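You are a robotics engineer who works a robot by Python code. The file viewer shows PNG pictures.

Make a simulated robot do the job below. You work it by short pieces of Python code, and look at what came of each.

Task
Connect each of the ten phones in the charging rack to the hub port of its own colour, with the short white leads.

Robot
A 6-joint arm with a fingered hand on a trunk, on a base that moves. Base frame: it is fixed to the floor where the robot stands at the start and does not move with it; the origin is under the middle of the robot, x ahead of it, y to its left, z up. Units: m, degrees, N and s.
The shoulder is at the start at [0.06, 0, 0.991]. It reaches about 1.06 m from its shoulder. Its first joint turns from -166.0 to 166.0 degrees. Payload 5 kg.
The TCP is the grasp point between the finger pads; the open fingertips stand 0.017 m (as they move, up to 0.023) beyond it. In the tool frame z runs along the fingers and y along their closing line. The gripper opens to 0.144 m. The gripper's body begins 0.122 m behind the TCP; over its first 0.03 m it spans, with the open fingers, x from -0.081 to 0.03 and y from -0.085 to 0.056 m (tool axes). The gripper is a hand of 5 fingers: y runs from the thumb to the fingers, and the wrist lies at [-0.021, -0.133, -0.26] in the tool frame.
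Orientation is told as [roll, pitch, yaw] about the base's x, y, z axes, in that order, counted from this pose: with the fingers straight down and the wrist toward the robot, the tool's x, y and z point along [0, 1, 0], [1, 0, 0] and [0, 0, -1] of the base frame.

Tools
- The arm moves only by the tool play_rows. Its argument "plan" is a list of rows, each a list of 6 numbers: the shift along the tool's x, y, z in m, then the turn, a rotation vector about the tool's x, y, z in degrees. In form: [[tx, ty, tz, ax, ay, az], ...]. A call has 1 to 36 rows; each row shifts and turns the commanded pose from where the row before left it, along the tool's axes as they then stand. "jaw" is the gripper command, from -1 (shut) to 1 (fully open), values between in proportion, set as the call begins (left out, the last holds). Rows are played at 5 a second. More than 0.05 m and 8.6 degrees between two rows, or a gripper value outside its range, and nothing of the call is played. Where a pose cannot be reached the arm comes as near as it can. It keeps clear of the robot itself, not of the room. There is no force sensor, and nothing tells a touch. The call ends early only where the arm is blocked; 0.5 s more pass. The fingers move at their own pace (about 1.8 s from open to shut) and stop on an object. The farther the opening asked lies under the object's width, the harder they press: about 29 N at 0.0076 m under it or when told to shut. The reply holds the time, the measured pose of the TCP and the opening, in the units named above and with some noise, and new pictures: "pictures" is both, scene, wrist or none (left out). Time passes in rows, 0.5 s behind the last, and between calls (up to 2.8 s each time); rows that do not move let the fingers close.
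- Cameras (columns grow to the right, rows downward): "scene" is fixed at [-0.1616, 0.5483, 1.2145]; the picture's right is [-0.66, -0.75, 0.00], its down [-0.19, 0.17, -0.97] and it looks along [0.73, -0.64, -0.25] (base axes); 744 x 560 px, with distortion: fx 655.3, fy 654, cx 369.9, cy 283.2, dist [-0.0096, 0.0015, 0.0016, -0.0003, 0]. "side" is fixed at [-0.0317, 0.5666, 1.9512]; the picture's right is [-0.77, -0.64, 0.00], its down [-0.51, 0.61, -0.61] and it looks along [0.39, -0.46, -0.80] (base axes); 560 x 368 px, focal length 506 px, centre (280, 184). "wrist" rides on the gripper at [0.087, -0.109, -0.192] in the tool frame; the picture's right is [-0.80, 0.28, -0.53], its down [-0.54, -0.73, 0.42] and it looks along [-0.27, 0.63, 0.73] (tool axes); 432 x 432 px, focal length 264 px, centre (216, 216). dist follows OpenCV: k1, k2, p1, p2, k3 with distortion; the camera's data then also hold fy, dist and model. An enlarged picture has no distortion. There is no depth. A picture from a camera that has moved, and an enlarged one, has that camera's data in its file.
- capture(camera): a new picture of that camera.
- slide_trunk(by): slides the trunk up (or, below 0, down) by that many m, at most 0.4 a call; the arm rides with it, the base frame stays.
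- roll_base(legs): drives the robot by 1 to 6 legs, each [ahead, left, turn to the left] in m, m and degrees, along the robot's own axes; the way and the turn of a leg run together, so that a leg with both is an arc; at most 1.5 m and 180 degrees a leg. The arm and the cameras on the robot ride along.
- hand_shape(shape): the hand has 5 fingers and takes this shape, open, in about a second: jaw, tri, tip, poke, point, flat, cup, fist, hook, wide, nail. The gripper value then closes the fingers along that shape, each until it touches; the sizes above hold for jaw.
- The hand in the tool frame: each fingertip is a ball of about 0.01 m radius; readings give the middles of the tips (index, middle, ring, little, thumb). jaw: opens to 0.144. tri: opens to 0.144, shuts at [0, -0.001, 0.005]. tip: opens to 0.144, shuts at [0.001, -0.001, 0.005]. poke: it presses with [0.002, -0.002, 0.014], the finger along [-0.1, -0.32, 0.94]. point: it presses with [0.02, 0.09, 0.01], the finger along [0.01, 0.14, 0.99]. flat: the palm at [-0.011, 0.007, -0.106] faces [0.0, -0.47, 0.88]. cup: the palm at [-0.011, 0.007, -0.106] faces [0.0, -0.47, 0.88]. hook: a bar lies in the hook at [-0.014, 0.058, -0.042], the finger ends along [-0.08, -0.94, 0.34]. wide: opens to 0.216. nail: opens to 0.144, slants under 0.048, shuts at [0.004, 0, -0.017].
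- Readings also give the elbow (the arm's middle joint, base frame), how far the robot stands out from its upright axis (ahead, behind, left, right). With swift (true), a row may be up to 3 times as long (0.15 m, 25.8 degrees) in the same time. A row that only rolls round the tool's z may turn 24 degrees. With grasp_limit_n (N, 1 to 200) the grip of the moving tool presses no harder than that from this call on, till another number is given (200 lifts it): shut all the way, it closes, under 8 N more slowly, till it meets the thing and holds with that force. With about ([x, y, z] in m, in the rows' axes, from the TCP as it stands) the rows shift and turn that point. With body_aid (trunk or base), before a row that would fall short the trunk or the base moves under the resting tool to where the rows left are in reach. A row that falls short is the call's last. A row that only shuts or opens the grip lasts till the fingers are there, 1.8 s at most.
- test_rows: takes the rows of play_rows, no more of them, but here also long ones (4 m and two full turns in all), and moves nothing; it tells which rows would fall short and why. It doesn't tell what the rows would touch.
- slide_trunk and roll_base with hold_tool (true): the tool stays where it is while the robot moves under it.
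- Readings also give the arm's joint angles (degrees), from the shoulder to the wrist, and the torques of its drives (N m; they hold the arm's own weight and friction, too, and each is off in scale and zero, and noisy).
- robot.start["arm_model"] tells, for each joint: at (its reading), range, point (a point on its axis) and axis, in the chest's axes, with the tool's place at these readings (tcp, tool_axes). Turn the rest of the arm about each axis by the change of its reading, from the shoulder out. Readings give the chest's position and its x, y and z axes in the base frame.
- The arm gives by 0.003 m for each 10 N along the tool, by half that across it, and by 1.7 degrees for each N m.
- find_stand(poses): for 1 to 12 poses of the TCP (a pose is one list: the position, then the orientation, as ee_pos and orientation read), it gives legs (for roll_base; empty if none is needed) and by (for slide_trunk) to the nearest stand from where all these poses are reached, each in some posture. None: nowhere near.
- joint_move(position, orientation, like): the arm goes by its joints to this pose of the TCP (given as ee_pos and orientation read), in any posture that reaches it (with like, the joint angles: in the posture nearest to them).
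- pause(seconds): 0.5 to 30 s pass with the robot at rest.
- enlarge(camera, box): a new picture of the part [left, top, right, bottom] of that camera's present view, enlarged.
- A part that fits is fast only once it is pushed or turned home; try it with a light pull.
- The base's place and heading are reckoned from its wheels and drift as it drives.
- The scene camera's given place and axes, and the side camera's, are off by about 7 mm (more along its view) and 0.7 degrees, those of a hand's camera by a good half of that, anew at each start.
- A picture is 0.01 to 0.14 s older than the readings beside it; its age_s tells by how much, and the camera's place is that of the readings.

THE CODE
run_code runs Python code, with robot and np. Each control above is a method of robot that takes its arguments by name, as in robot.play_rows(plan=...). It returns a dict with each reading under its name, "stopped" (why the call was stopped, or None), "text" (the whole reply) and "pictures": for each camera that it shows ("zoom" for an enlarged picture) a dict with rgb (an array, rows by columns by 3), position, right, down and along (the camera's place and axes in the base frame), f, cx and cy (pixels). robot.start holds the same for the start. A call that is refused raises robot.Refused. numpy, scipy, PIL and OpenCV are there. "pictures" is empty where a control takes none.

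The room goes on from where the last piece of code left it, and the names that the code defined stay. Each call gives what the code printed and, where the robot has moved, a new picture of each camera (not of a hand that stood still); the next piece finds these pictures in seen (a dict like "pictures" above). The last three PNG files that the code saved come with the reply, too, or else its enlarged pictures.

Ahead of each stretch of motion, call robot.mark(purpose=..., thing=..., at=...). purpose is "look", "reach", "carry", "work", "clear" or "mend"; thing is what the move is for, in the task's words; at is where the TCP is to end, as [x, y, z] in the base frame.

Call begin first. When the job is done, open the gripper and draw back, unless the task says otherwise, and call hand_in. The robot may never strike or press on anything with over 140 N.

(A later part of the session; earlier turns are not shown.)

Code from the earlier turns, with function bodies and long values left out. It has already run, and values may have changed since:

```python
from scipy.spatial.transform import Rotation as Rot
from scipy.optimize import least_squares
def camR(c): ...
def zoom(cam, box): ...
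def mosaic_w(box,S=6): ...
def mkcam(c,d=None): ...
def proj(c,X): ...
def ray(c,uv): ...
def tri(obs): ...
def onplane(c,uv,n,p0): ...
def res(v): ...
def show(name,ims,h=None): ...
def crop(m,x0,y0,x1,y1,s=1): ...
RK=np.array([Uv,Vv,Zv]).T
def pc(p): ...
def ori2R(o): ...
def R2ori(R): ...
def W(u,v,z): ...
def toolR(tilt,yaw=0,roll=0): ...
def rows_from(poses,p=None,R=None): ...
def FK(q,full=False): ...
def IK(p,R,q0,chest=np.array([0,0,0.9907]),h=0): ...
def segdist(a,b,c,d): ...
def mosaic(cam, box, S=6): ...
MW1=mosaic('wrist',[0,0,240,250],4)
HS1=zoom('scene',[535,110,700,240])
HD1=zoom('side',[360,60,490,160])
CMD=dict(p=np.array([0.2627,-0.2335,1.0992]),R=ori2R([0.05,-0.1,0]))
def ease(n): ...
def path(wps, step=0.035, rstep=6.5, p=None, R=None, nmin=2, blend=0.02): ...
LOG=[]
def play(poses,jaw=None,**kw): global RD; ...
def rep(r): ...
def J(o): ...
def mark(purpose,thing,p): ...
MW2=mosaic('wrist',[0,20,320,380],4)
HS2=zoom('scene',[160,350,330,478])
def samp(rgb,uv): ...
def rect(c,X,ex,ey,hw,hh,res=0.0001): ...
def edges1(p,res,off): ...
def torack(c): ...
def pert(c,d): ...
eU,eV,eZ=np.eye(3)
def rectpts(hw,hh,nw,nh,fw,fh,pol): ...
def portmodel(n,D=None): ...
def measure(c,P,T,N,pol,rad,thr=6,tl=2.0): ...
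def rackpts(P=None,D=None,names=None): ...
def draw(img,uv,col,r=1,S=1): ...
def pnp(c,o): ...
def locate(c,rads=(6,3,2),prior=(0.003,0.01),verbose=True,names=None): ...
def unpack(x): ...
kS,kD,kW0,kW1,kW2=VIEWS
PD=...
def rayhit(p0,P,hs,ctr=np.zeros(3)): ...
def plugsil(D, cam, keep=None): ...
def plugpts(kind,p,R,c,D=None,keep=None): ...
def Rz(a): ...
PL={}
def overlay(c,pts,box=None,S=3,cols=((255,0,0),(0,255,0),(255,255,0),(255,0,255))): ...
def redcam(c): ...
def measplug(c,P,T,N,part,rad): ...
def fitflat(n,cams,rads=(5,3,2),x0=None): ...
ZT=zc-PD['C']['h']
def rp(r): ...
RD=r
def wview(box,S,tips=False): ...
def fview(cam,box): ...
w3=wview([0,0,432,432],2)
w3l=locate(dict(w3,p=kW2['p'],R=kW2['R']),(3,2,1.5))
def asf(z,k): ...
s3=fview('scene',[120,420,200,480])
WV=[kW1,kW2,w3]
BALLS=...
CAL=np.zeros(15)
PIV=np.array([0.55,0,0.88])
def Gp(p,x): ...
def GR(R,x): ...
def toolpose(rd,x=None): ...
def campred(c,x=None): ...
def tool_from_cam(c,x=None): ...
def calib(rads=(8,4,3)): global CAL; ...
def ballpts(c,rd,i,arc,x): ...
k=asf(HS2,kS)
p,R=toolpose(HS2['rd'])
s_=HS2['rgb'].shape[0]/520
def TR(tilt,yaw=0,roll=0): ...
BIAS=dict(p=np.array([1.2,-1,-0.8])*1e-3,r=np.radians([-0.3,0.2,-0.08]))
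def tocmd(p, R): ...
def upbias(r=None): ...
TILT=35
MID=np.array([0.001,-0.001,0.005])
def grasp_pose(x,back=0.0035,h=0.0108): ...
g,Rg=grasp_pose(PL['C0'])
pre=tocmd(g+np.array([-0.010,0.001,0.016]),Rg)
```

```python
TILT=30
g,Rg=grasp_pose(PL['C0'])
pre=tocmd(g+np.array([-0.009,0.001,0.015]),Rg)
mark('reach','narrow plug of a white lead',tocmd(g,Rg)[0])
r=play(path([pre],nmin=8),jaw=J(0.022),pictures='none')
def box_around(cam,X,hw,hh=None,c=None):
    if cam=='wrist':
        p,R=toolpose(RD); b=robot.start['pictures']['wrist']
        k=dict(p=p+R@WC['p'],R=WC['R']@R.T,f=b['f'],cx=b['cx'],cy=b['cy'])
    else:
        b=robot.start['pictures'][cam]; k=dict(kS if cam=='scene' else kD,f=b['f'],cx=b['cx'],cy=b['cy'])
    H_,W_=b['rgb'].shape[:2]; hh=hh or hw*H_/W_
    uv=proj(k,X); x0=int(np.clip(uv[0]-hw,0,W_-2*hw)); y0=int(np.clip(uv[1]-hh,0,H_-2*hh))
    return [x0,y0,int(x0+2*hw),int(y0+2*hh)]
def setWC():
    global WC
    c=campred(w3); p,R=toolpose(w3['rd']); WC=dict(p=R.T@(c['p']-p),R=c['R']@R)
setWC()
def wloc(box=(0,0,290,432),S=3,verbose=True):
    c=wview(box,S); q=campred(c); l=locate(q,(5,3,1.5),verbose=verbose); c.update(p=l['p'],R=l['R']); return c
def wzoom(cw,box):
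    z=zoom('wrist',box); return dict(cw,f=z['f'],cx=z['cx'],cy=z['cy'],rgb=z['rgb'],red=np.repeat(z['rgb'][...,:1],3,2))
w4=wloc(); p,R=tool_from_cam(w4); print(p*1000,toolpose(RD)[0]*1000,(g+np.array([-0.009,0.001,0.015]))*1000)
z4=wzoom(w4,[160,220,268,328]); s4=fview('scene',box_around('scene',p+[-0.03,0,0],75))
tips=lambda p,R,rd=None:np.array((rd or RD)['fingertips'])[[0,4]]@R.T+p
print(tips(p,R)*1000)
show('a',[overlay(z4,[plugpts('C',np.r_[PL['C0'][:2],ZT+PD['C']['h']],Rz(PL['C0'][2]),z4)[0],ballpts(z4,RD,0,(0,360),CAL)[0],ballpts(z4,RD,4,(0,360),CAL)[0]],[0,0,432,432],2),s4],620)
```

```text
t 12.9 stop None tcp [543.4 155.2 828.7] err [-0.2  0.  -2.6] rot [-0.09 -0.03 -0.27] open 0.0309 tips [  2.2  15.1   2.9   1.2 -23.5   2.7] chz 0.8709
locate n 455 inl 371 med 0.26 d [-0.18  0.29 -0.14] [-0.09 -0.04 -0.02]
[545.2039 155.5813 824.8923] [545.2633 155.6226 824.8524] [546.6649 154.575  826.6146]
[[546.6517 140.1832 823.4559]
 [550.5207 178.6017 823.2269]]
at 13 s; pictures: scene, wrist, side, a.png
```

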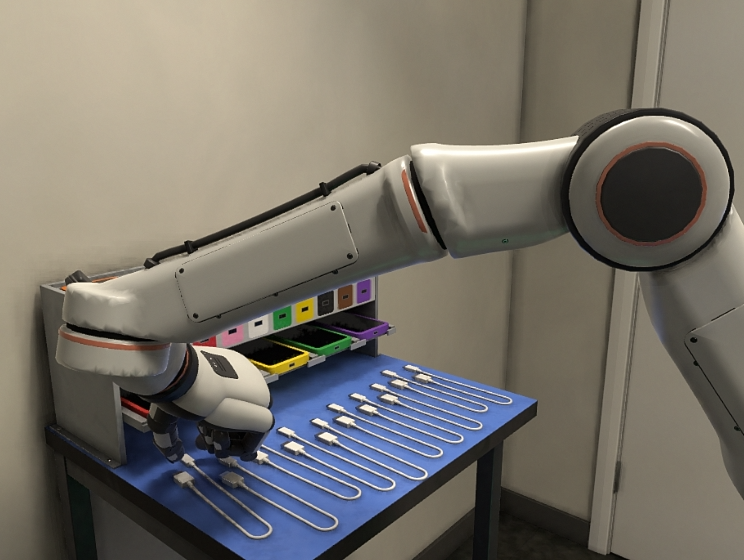

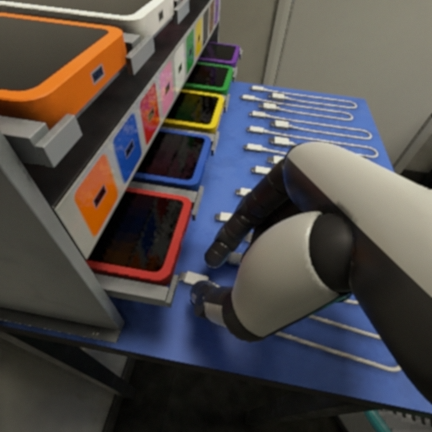

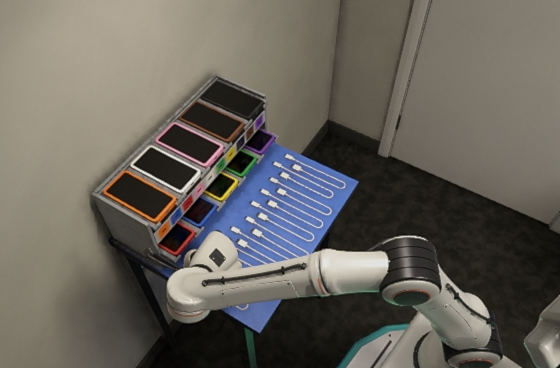

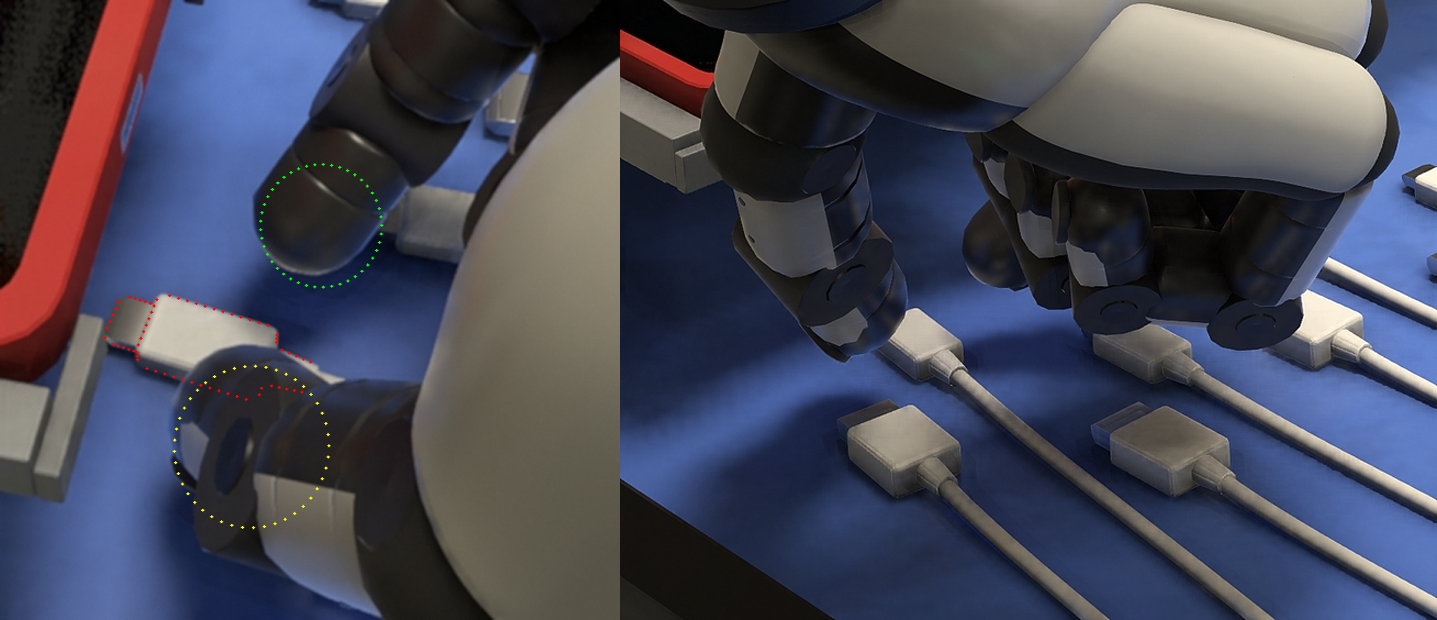

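```python
c=robot.capture(camera='wrist'); print({k:v for k,v in c.items() if k!='pictures'}); print({k:v for k,v in c['pictures']['wrist'].items() if k!='rgb'})
print(w4['p0']@RK.T)
t=robot.test_rows(plan=[[0,0,0,0,0,0]]); print({k:v for k,v in t.items() if k!='pictures'})
print(open('now.json').read()[:1500])
```

```text
{'stopped': None, 'text': 'taken', 'taken': ''}
{'position': array([0.4945, 0.3354, 1.0398]), 'right': array([-0.9524, -0.2994,  0.0573]), 'down': array([-0.2664,  0.726 , -0.634 ]), 'along': array([ 0.1482, -0.619 , -0.7712]), 'f': 264.5, 'cx': 216.0, 'cy': 216.0, 'age_s': 0.12}
[0.4945 0.3354 1.0398]
{'stopped': None, 'text': 'every row is in reach\nfingertips at the last pose, as now bent (base frame): [[0.521, 0.209, 0.826], [0.473, 0.233, 0.882], [0.447, 0.238, 0.88], [0.428, 0.239, 0.88], [0.519, 0.252, 0.826]]', 'every row is in reach': '', 'fingertips at the last pose, as now bent (base frame)': [[0.521, 0.209, 0.826], [0.473, 0.233, 0.882], [0.447, 0.238, 0.88], [0.428, 0.239, 0.88], [0.519, 0.252, 0.826]]}
{"scene": "pics/145_scene", "wrist": "pics/145_wrist", "side": "pics/145_side"}
at 13 s; pictures: scene, wrist, side
```

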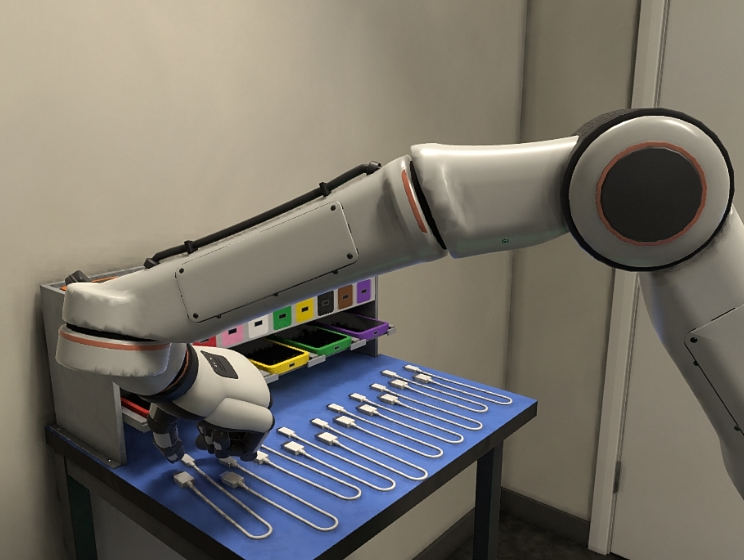

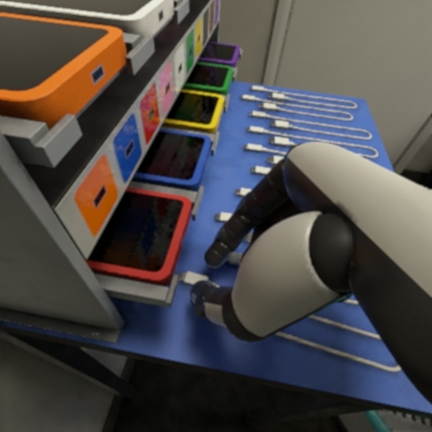

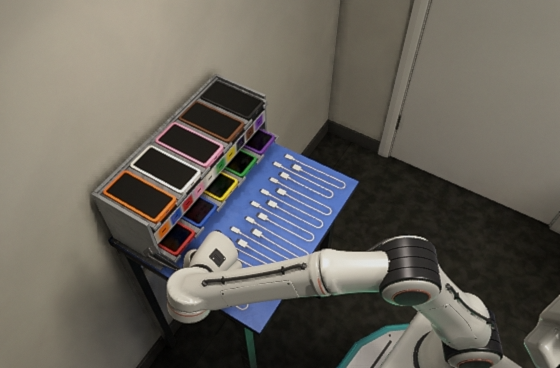

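```python
z5=wzoom(w4,[160,220,268,328])
print(np.abs(z5['rgb'].astype(int)-z4['rgb']).mean())
p,R=tool_from_cam(w4)
def fitball(c,X0,r,arc,nrm):
    X=X0.copy(); e1=np.cross(nrm,eV); e1/=np.linalg.norm(e1); e2=np.cross(nrm,e1)
    def pts(X):
        d=X-c['p']; d/=np.linalg.norm(d); a=c['R'][0]-d*(c['R'][0]@d); a/=np.linalg.norm(a); b=np.cross(d,a)
        th=np.radians(np.arange(arc[0],arc[1],6.)); N=np.cos(th)[:,None]*a+np.sin(th)[:,None]*b
        return X+N*r,np.cross(d,N),N
    for rad in (16,8,4):
        P,T,N=pts(X); m,n,ok=measure(c,P,T,N,np.zeros(len(P)),rad,thr=3)
        s=least_squares(lambda d:np.sum((proj(c,pts(X+d[0]*e1+d[1]*e2)[0])-m)*n,1)[ok],[0,0],loss='cauchy',f_scale=rad/4,x_scale=1e-3); X=X+s.x[0]*e1+s.x[1]*e2
    return X,pts(X)[0]
tp=tips(p,R); Xi,Pi=fitball(z5,tp[0],0.0099,(40,200),R[:,2]); Xt,Pt=fitball(z5,tp[1]+R[:,1]*0.003,0.0114,(180,300),R[:,2])
print((Xi-p)@R*1000,(Xt-p)@R*1000)
show('a',[overlay(z5,[Pi,Pt],[0,0,432,432],2)],620)
```

```text
4.375330432670324
[ 4.1886 16.3442  2.9   ] [  2.6714 -20.5964   2.7   ]
at 13 s; pictures: a.png
```

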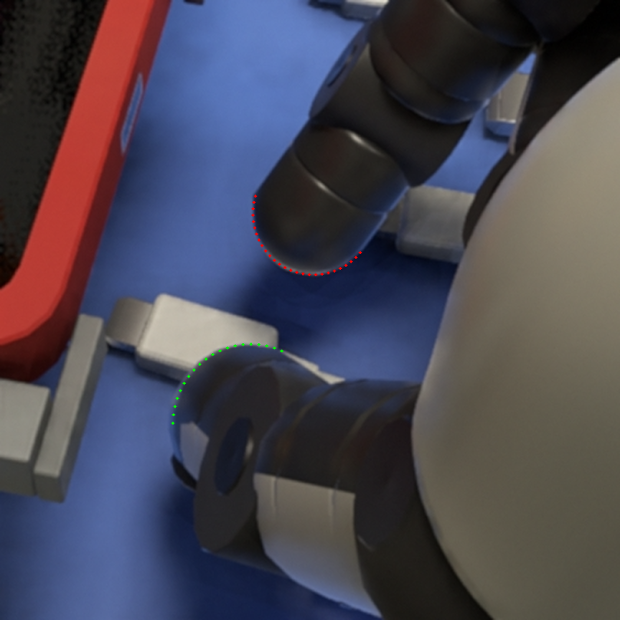

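```python
RD=robot.pause(seconds=0.5); rep(RD); print(RD['text'])
w5=wloc(); p,R=tool_from_cam(w5); z5=wzoom(w5,[160,220,268,328])
tp=tips(p,R); Xi,Pi=fitball(z5,tp[0],0.0099,(40,200),R[:,2]); Xt,Pt=fitball(z5,tp[1],0.0114,(180,300),R[:,2])
print((Xi-p)@R*1000,(Xt-p)@R*1000)
show('a',[overlay(z5,[Pi,Pt],[0,0,432,432],2)],500)
```

```text
t 13.5 stop None tcp [543.5 155.2 828.9] err [-0.1  0.  -2.4] rot [ 0.01 -0.04  0.03] open 0.0233 tips [  0.8  19.9   5.7   0.2 -21.4   4. ] chz 0.8709
clock: 13.5
ee_pos: [0.5164, 0.2297, 0.8289]
orientation: [30.3, 0.4, -89.0]
opening: 0.0233
shape: tip
fingertips: [[0.0008, 0.0199, 0.0057], [-0.0123, -0.0049, -0.0667], [-0.0362, -0.0098, -0.0774], [-0.0508, -0.0126, -0.0882], [0.0002, -0.0214, 0.004]]
joint angles: [-37.7, 26.5, 0.0, 86.5, -74.8, 90.7, 126.4]
joint torques: [0.51, -28.15, 0.03, -16.73, -2.76, -0.25, 0.0]
elbow: [0.0512, 0.1167, 1.1721]
trunk travel left (down, up): [-0.28, 0.31]
robot x, y, heading: [-0.1602, -0.0016, -0.3]
stands out: [0.695, 0.319, 0.425, 0.319]
chest position: [-0.1598, 0.0017, 0.8709]
chest axes: [[1.0, -0.0007, -0.001], [0.0007, 1.0, -0.0013], [0.001, 0.0013, 1.0]]
locate n 454 inl 383 med 0.25 d [ 0.14  0.24 -0.26] [-0.11  0.02 -0.  ]
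[ 2.5994 21.3215  5.7   ] [  1.5496 -20.2757   4.    ]
at 14 s; pictures: scene, wrist, side, a.png
```

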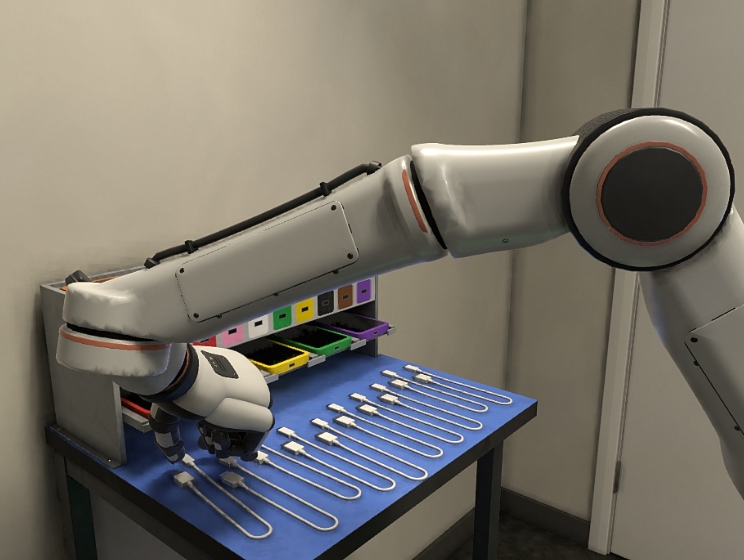

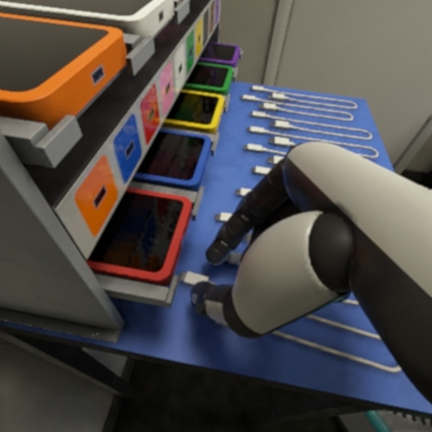

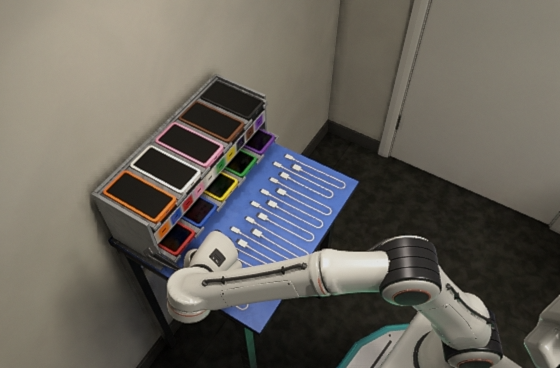

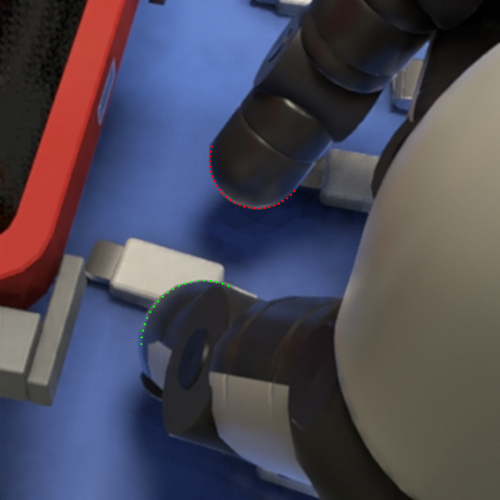

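```python
s5=fview('scene',box_around('scene',p+[0.003,0,0],40))
def sphere(c,X,r,arc):
    d=X-c['p']; d/=np.linalg.norm(d); a=c['R'][0]-d*(c['R'][0]@d); a/=np.linalg.norm(a); b=np.cross(d,a)
    th=np.radians(np.arange(arc[0],arc[1],6.)); N=np.cos(th)[:,None]*a+np.sin(th)[:,None]*b
    return X+N*r,np.cross(d,N),N
def fitball2(views,X0,r):
    X=X0.copy()
    for rad in (14,8,4):
        ms=[]
        for c,arc in views:
            P,T,N=sphere(c,X,r,arc); ms.append(measure(c,P,T,N,np.zeros(len(P)),rad,thr=2))
        s=least_squares(lambda X:np.concatenate([np.sum((proj(c,sphere(c,X,r,arc)[0])-m)*n,1)[ok] for (c,arc),(m,n,ok) in zip(views,ms)]),X,loss='cauchy',f_scale=rad/4,x_scale=1e-3); X=s.x
    print(np.median(np.abs(s.fun))); return X
Xi=fitball2([(z5,(40,200)),(s5,(100,240))],Xi,0.0099); Xt=fitball2([(z5,(180,300)),(s5,(-10,70))],Xt,0.0114)
print((Xi-p)@R*1000,(Xt-p)@R*1000,Xi,Xt)
show('a',[overlay(s5,[sphere(s5,Xi,.0099,(0,360))[0],sphere(s5,Xt,.0114,(0,360))[0]],[0,0,744,564],1),overlay(z5,[sphere(z5,Xi,.0099,(0,360))[0],sphere(z5,Xt,.0114,(0,360))[0]],[0,0,432,432],2)],564)
```

```text
0.521791723144365
0.45624944223291664
[ 3.2578 20.3597  4.305 ] [  1.9898 -20.8422   2.8736] [0.5479 0.1346 0.8229] [0.551  0.1757 0.8236]
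at 14 s; pictures: a.png
```

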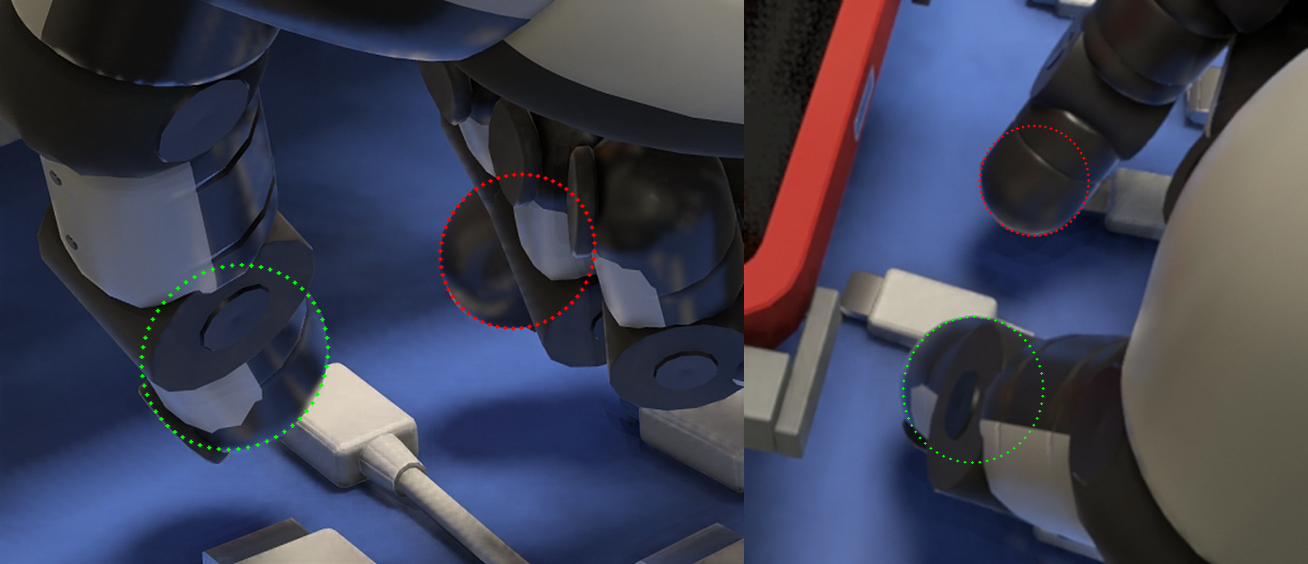

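```python
MID=((Xi+Xt)/2-p)@R; print(MID, (Xi-Xt))
MID=np.array([0.0026,0.0004,0.0036])   # middle of the gap between the pads
upbias()
g,Rg=grasp_pose(PL['C0'],back=0.003,h=0.0110)
tg=tocmd(g,Rg)
mid=(tg[0]+RK@np.array([-0.002,0,0.007]),tg[1])
r=play(path([mid,tg],nmin=5,blend=0.003),pictures='none')
print(toolpose(r)[0]*1000,g*1000, r['joint torques'])
```

```text
[ 0.0026 -0.0002  0.0036] [-0.0031 -0.0411 -0.0008]
t 14.8 stop None tcp [553.8 155.4 817.6] err [-0.   0.8  1.5] rot [ 0.04 -0.05  0.24] open 0.0241 tips [  1.4  20.9   4.8   1.2 -22.4   3.6] chz 0.8711
[555.7057 155.7888 813.6893] [555.6506 154.9872 809.8022] [1.57, -24.81, 0.43, -13.8, -1.96, -0.32, -0.16]
at 15 s; pictures: scene, wrist, side
```

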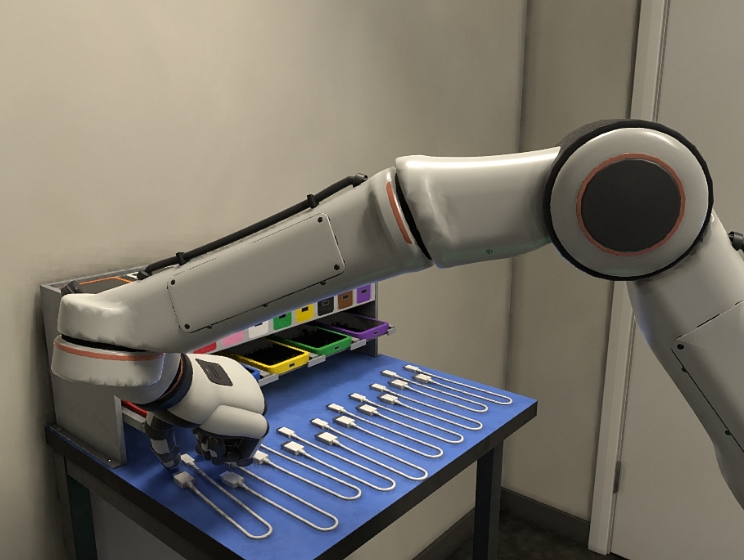

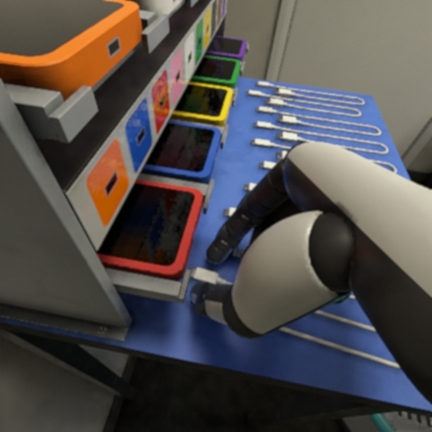

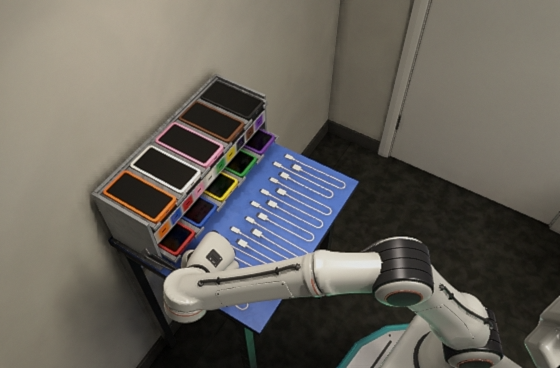

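```python
w6=wloc(); p,R=tool_from_cam(w6); z6=wzoom(w6,[170,225,260,315]); print(p*1000)
s6=fview('scene',box_around('scene',p+[0.0,0.005,-0.003],36)); s7=fview('scene',box_around('scene',p+[-0.05,-0.0,0],66))
tp=tips(p,R)+R@np.array([2.1,.5,-1.3])*1e-3
Xi=fitball2([(z6,(40,200)),(s6,(100,240))],tp[0],0.0099); Xt=fitball2([(z6,(180,300)),(s6,(-10,70))],tp[1],0.0114); print(tp,Xi,Xt)
show('a',[overlay(s6,[sphere(s6,Xi,.0099,(0,360))[0],sphere(s6,Xt,.0114,(0,360))[0]],[0,0,744,564],1),s7,z6],500)
```

```text
locate n 410 inl 319 med 0.26 d [ 0.24 -0.08  0.54] [-0.16 -0.05 -0.02]
[556.0903 155.0989 814.5469]
0.8419954129986027
0.7088633813719771
[[0.5583 0.1333 0.8133]
 [0.5627 0.1764 0.8142]] [0.557  0.1328 0.8108] [0.5639 0.175  0.8114]
at 15 s; pictures: a.png
```

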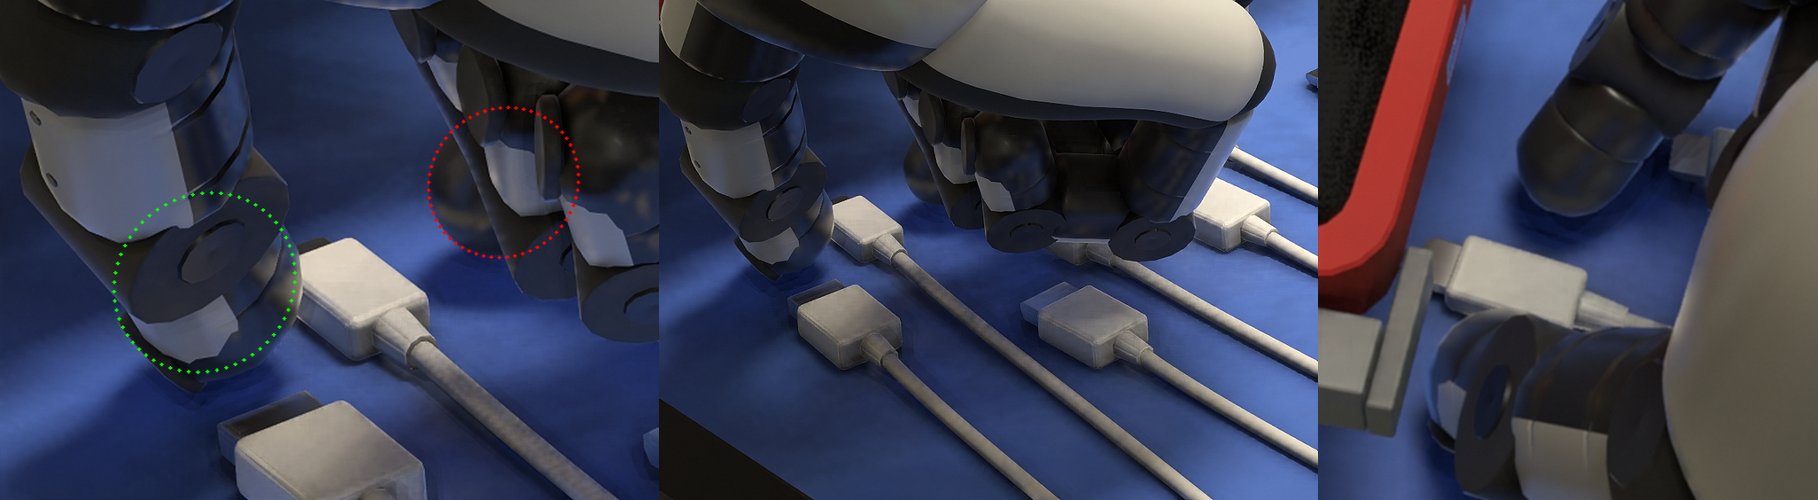

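```python
def hold(n=1): return [(CMD['p'].copy(),CMD['R'].copy())]*n
def shift(d,n=2,rot=None):
    R=CMD['R'] if rot is None else RK@Rot.from_rotvec(rot).as_matrix()@RK.T@CMD['R']
    return path([(CMD['p']+RK@np.array(d),R)],nmin=n)
r=play(hold(1),jaw=-1,grasp_limit_n=8,pictures='none'); print(r['joint torques']); print(r['text'])
w6=wloc(); p,R=tool_from_cam(w6); z6=wzoom(w6,[170,225,260,315]); print(p*1000)
s6=fview('scene',box_around('scene',p+[0.0,0.005,-0.003],36))
show('a',[s6,z6],564)
```

```text
t 16.3 stop None tcp [554.9 155.4 817.3] err [1.1 0.9 1.2] rot [ 0.04 -0.05  0.04] open 0.0028 tips [  1.7   9.4   6.5   2.1 -12.9   3.4] chz 0.8709
[1.5, -25.26, 0.22, -14.05, -1.87, 0.11, -0.19]
clock: 16.3
ee_pos: [0.5277, 0.2315, 0.8173]
orientation: [30.1, 0.1, -89.1]
opening: 0.0028
shape: tip
fingertips: [[0.0017, 0.0094, 0.0065], [-0.012, -0.0043, -0.0693], [-0.0349, -0.0101, -0.0808], [-0.0507, -0.0119, -0.0885], [0.0021, -0.0129, 0.0034]]
joint angles: [-37.2, 28.7, 0.0, 85.0, -74.7, 90.0, 126.7]
joint torques: [1.5, -25.26, 0.22, -14.05, -1.87, 0.11, -0.19]
elbow: [0.0667, 0.1246, 1.1608]
joints allow a turn about the tool's z of: [90.0, -110.0]
trunk travel left (down, up): [-0.28, 0.31]
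robot x, y, heading: [-0.1601, -0.0016, -0.3]
stands out: [0.705, 0.319, 0.427, 0.319]
chest position: [-0.1599, 0.0016, 0.8709]
chest axes: [[1.0, -0.0008, -0.0008], [0.0008, 1.0, -0.0013], [0.0008, 0.0013, 1.0]]
locate n 409 inl 326 med 0.28 d [-0.44 -0.02  1.07] [ 0.04 -0.09  0.05]
[556.8215 155.9813 814.3903]
at 16 s; pictures: scene, wrist, side, a.png
```

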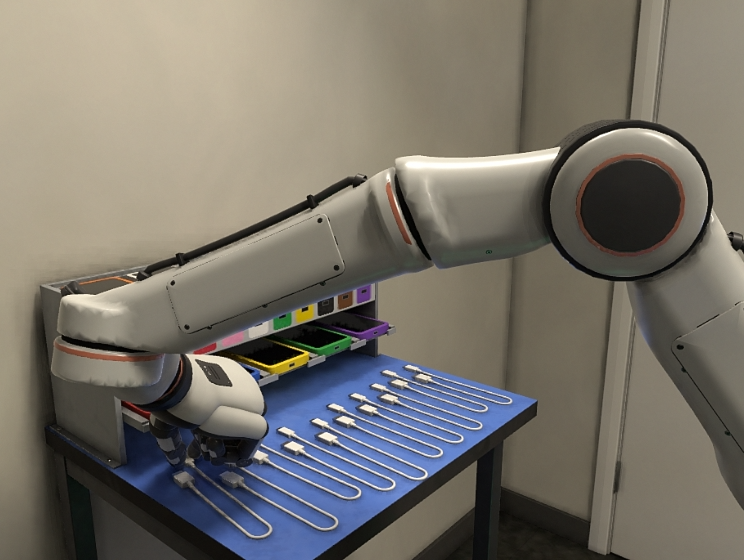

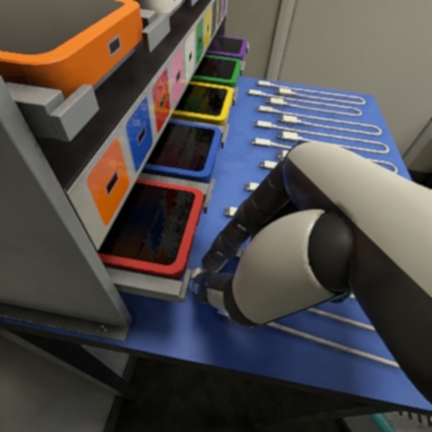

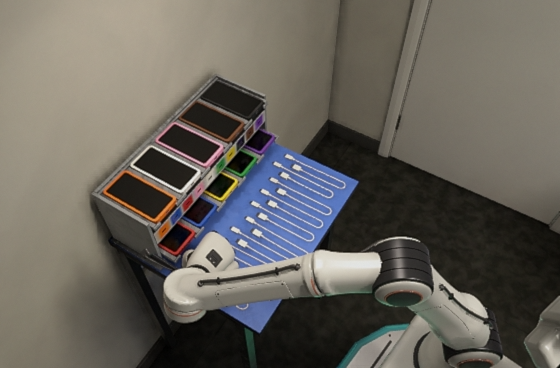

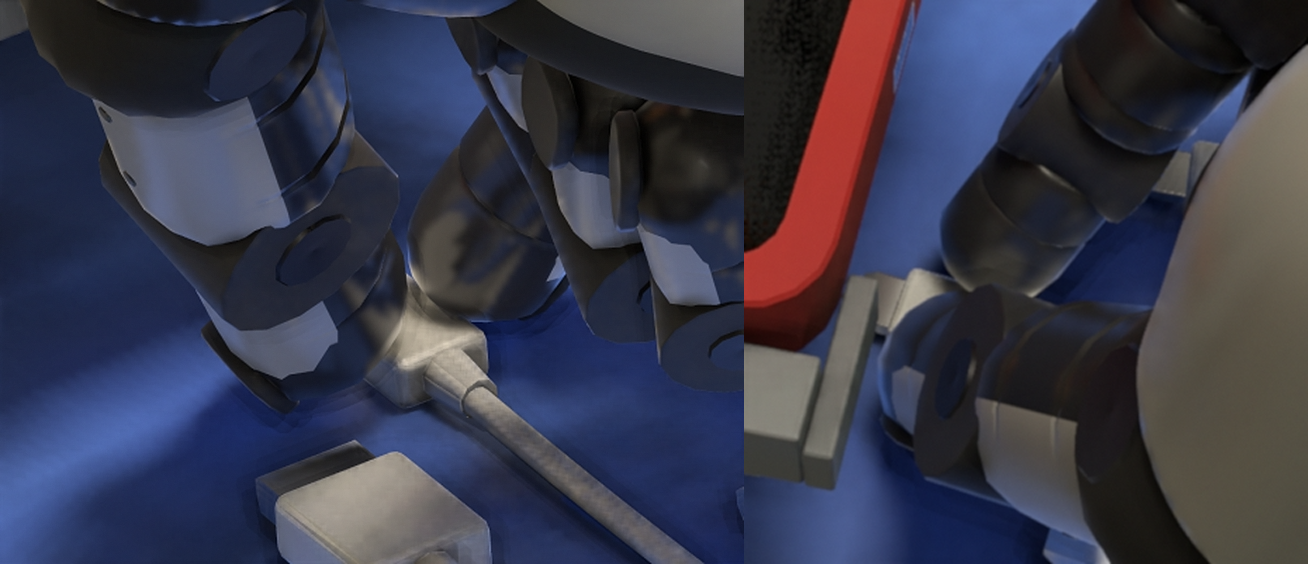

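```python
mark('carry','narrow plug of a white lead',CMD['p']+RK@np.array([-0.004,0,0.016]))
r=play(shift([-0.004,0,0.016],3),pictures='none'); print(r['joint torques'])
w6=wloc(); p,R=tool_from_cam(w6); z6=wzoom(w6,[170,225,260,315]); print(p*1000)
s6=fview('scene',box_around('scene',p+[0.0,0.005,-0.008],36))
show('a',[s6,z6],564)
```

```text
t 17.4 stop None tcp [551.1 153.1 829.8] err [ 1.3 -1.4 -2.3] rot [-0.13  0.18  0.14] open 0.0 tips [ 2.4  7.8  5.6  0.4 -9.2  4.4] chz 0.8709
[0.98, -27.92, 0.32, -16.79, -2.81, -0.2, -0.01]
locate n 454 inl 375 med 0.27 d [-0.61 -1.41  1.14] [ 0.03 -0.02  0.03]
[552.6069 152.2495 827.0223]
at 17 s; pictures: scene, wrist, side, a.png
```

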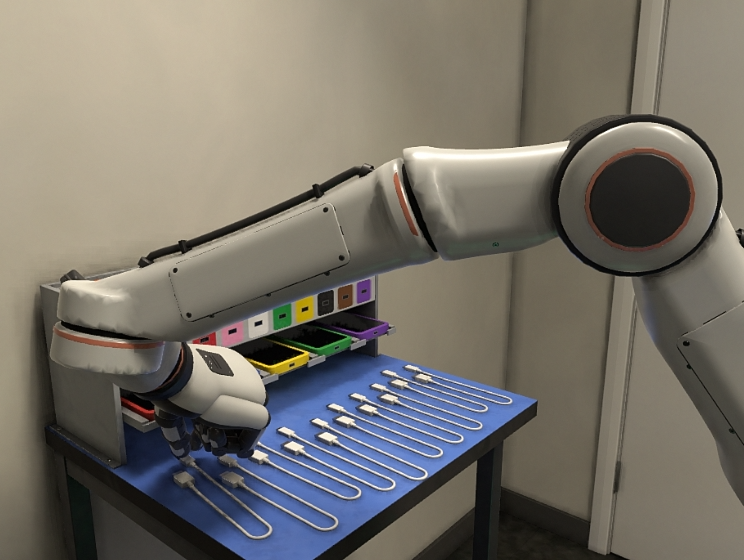

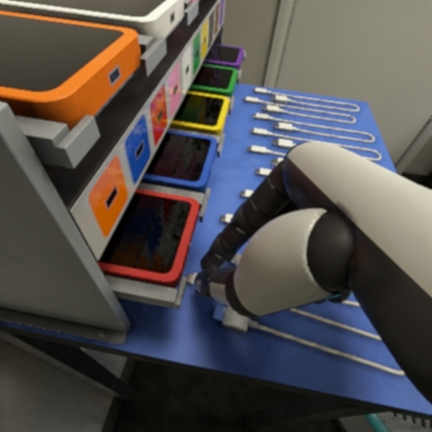

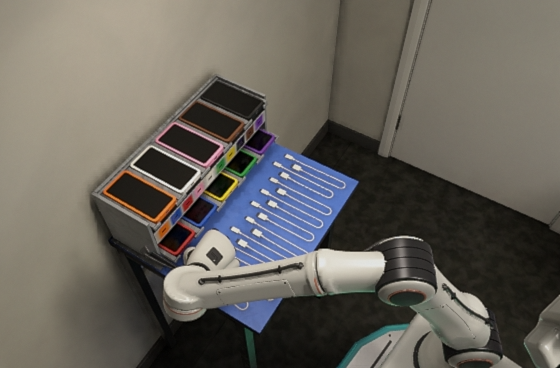

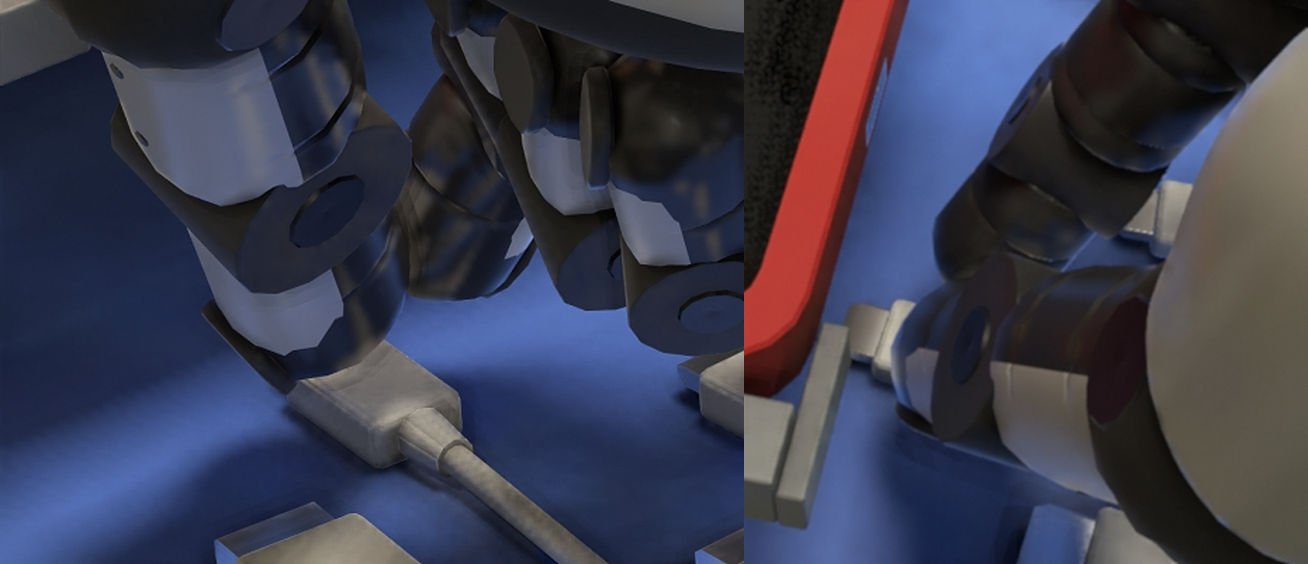

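```python
def intool(c,pR):
    p,R=pR; return dict(c,R=c['R']@R,p=R.T@(c['p']-p))
cs=[intool(asf(HS2,kS),tool_from_cam(kW2)),intool(s4,tool_from_cam(w4))]
rd7=[l[1] for l in LOG if abs(l[1]['clock']-14.8)<.05][0]
cs.append(intool(s7,toolpose(rd7)))
sc=[HS2['rgb'].shape[0]/520,s4['rgb'].shape[0]/620,s7['rgb'].shape[0]/500]
for nm,ps in [('PIP',[(505,355),(635,323),(491,238)]),('DIP',[(405,350),(500,310),(366,232)])]:
    X=tri([(c,np.array(q)*s) for c,q,s in zip(cs,ps,sc)]); print(nm,X*1000,[np.round(proj(c,X)/s-q,1) for c,q,s in zip(cs,ps,sc)])
    for t in (15,20,25,30): print('  tilt',t,'lowest above table in nail shape',round((X[0]*np.sin(np.radians(t))-(X[2]+.010)*np.cos(np.radians(t))-(.0035*np.sin(np.radians(t))+.0175*np.cos(np.radians(t))-.015))*1000,1))
x,e=fitflat('C0',[s6,z6],(10,5,3)); print(x,PL['C0'],e)
a=overlay(kW2,[],[760,700,1060,1330],1); b=overlay(kW2,[],[840,780,1000,960],4)
show('a',[a,b,zoom('scene',[140,420,200,465])],600)
```

```text
PIP [-71.2294  21.1469 -60.7764] [array([ 1.1, -6.8]), array([2.4, 5.5]), array([-3.8,  3.1])]
  tilt 15 lowest above table in nail shape 27.8
  tilt 20 lowest above table in nail shape 20.7
  tilt 25 lowest above table in nail shape 13.6
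  tilt 30 lowest above table in nail shape 6.5
DIP [-56.7952  -2.3895 -58.883 ] [array([ 1.3, -6.9]), array([0.9, 8.1]), array([-2.7,  0.8])]
  tilt 15 lowest above table in nail shape 29.7
  tilt 20 lowest above table in nail shape 23.9
  tilt 25 lowest above table in nail shape 18.0
  tilt 30 lowest above table in nail shape 12.0
[ 0.5619  0.1533 -0.0929] [ 0.5626  0.1537 -0.1217] 0.4912213810388304
at 17 s; pictures: a.png
```

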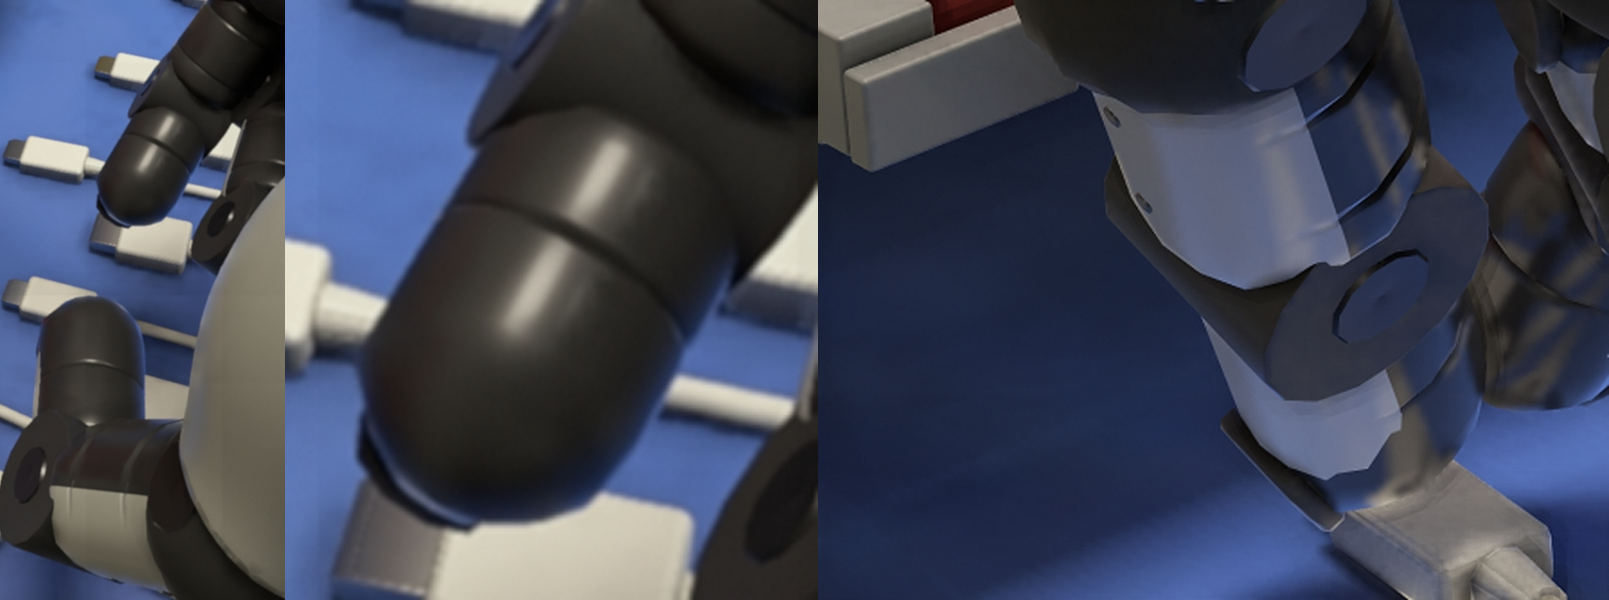

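```python
PL['C0']=fitflat('C0',[fview('scene',box_around('scene',np.r_[PL['C0'][:2],0.8],30))],(6,3,2))[0]; print(PL['C0'],np.degrees(PL['C0'][2]))
TILT=22; MID=np.array([0.0036,0.0,-0.0175])
BIAS['p']=np.array([0.5,-0.5,-2.3])*1e-3; BIAS['r']=np.zeros(3)
g,Rg=grasp_pose(PL['C0'],back=0.0055,h=0.015); print(g)
mark('mend','narrow plug of a white lead',tocmd(g,Rg)[0])
robot.hand_shape(shape='nail')
pre=tocmd(g+np.array([-0.012,0.001,0.026]),Rg)
r=play(path([pre],nmin=11),jaw=J(0.024),pictures='none')
w6=wloc(); p,R=tool_from_cam(w6); z6=wzoom(w6,[170,220,270,320]); print(p*1000, tips(p,R))
s6=fview('scene',box_around('scene',p+[-0.01,0.01,0.012],50))
show('a',[s6,z6],564)
```

```text
[ 0.562   0.1533 -0.0913] -5.228467638891469
[0.5597 0.1535 0.7944]
t 21.0 stop None tcp [546.2 154.2 824.3] err [ 0.9 -0.4 -2.3] rot [-0.28 -0.17 -0.33] open 0.025 tips [  4.5  21.5 -15.4   2.9 -23.8 -17.7] chz 0.8709
locate n 399 inl 330 med 0.32 d [-0.44 -0.88 -0.13] [-0.03 -0.01  0.02]
[547.8087 153.5903 820.3611] [[0.5441 0.1324 0.8364]
 [0.5461 0.1778 0.8377]]
at 21 s; pictures: scene, wrist, side, a.png
```

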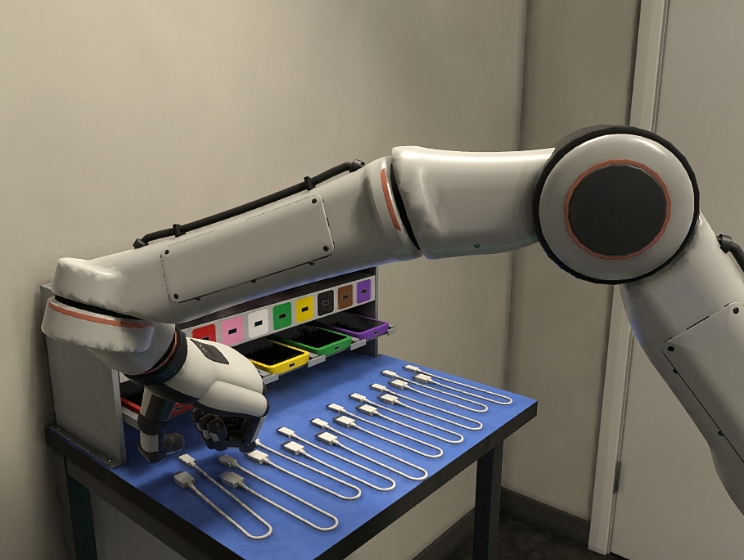

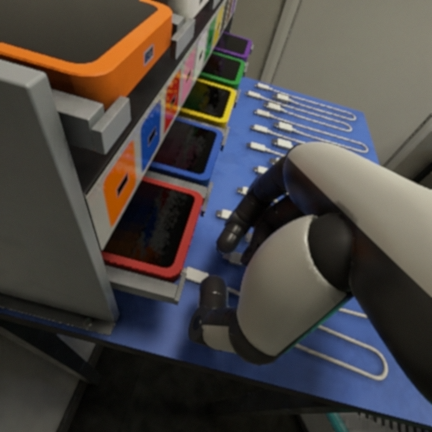

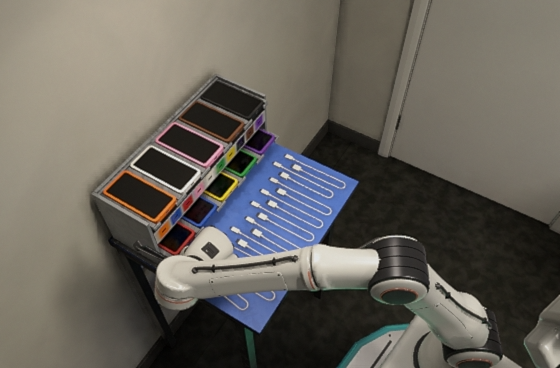

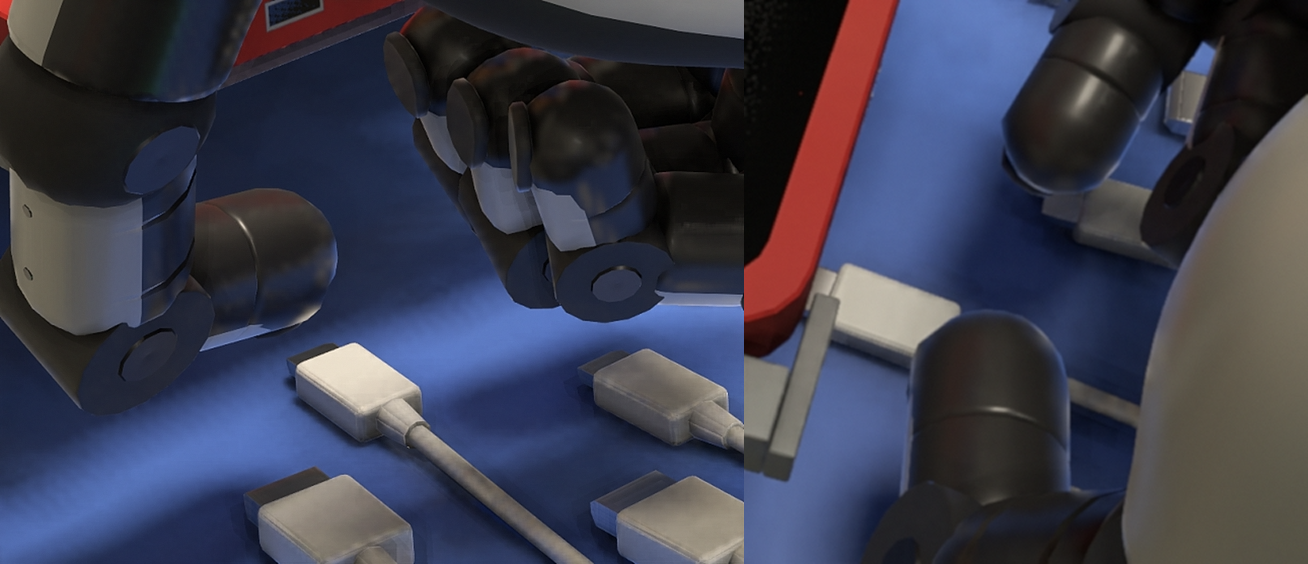

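```python
cs_=intool(s6,(p,R)); cw_=intool(kW2,tool_from_cam(kW2))
def f(x): return np.r_[proj(cs_,x[:3]-[x[3],0,0])-[150,357],proj(cw_,x[:3]+[x[3],0,0])-[790,1195]]
s=least_squares(f,[0,-0.05,-0.02,0.013],x_scale=1e-3); print(s.x*1000)
X=s.x[:3]; print('hub lowest rel. tip centre',(R@(X-[s.x[3],0,0]-np.array(RD['fingertips'][4])))[2]-0.012*np.cos(np.radians(22)))
upbias(); print(BIAS)
BIAS['r']*=0.3
tg=tocmd(g+[0,0,0.0],Rg)
mid=(tg[0]+RK@np.array([-0.002,0,0.009]),tg[1])
r=play(path([mid,tg],nmin=6,blend=0.003),pictures='none')
print(toolpose(r)[0]*1000,g*1000, r['joint torques'])
w6=wloc(); p,R=tool_from_cam(w6); z6=wzoom(w6,[170,220,270,320]); print(p*1000, tips(p,R))
s6=fview('scene',box_around('scene',p+[-0.01,0.015,0.012],45))
show('a',[s6,z6],564)
```

```text
[ -0.4221 -54.5742 -31.075   14.1515]
hub lowest rel. tip centre -0.005510290067704975
{'p': array([ 0.0009, -0.0004, -0.0023]), 'r': array([-0.0049, -0.003 , -0.0058])}
t 22.7 stop None tcp [558.  152.7 798.9] err [ 1.1 -0.6 -1.8] rot [-0.13  0.15 -0.13] open 0.0251 tips [  3.2  23.6 -16.4   3.4 -23.5 -17.6] chz 0.8709
[559.8716 153.1642 794.9106] [559.7357 153.4604 794.4102] [1.68, -30.42, 0.0, -16.25, -2.5, -0.27, -0.06]
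locate n 310 inl 250 med 0.24 d [-1.31 -0.   -0.27] [-0.02 -0.12  0.01]
[559.0462 153.0864 794.6369] [[0.5537 0.1299 0.8111]
 [0.5578 0.1768 0.8122]]
at 23 s; pictures: scene, wrist, side, a.png
```

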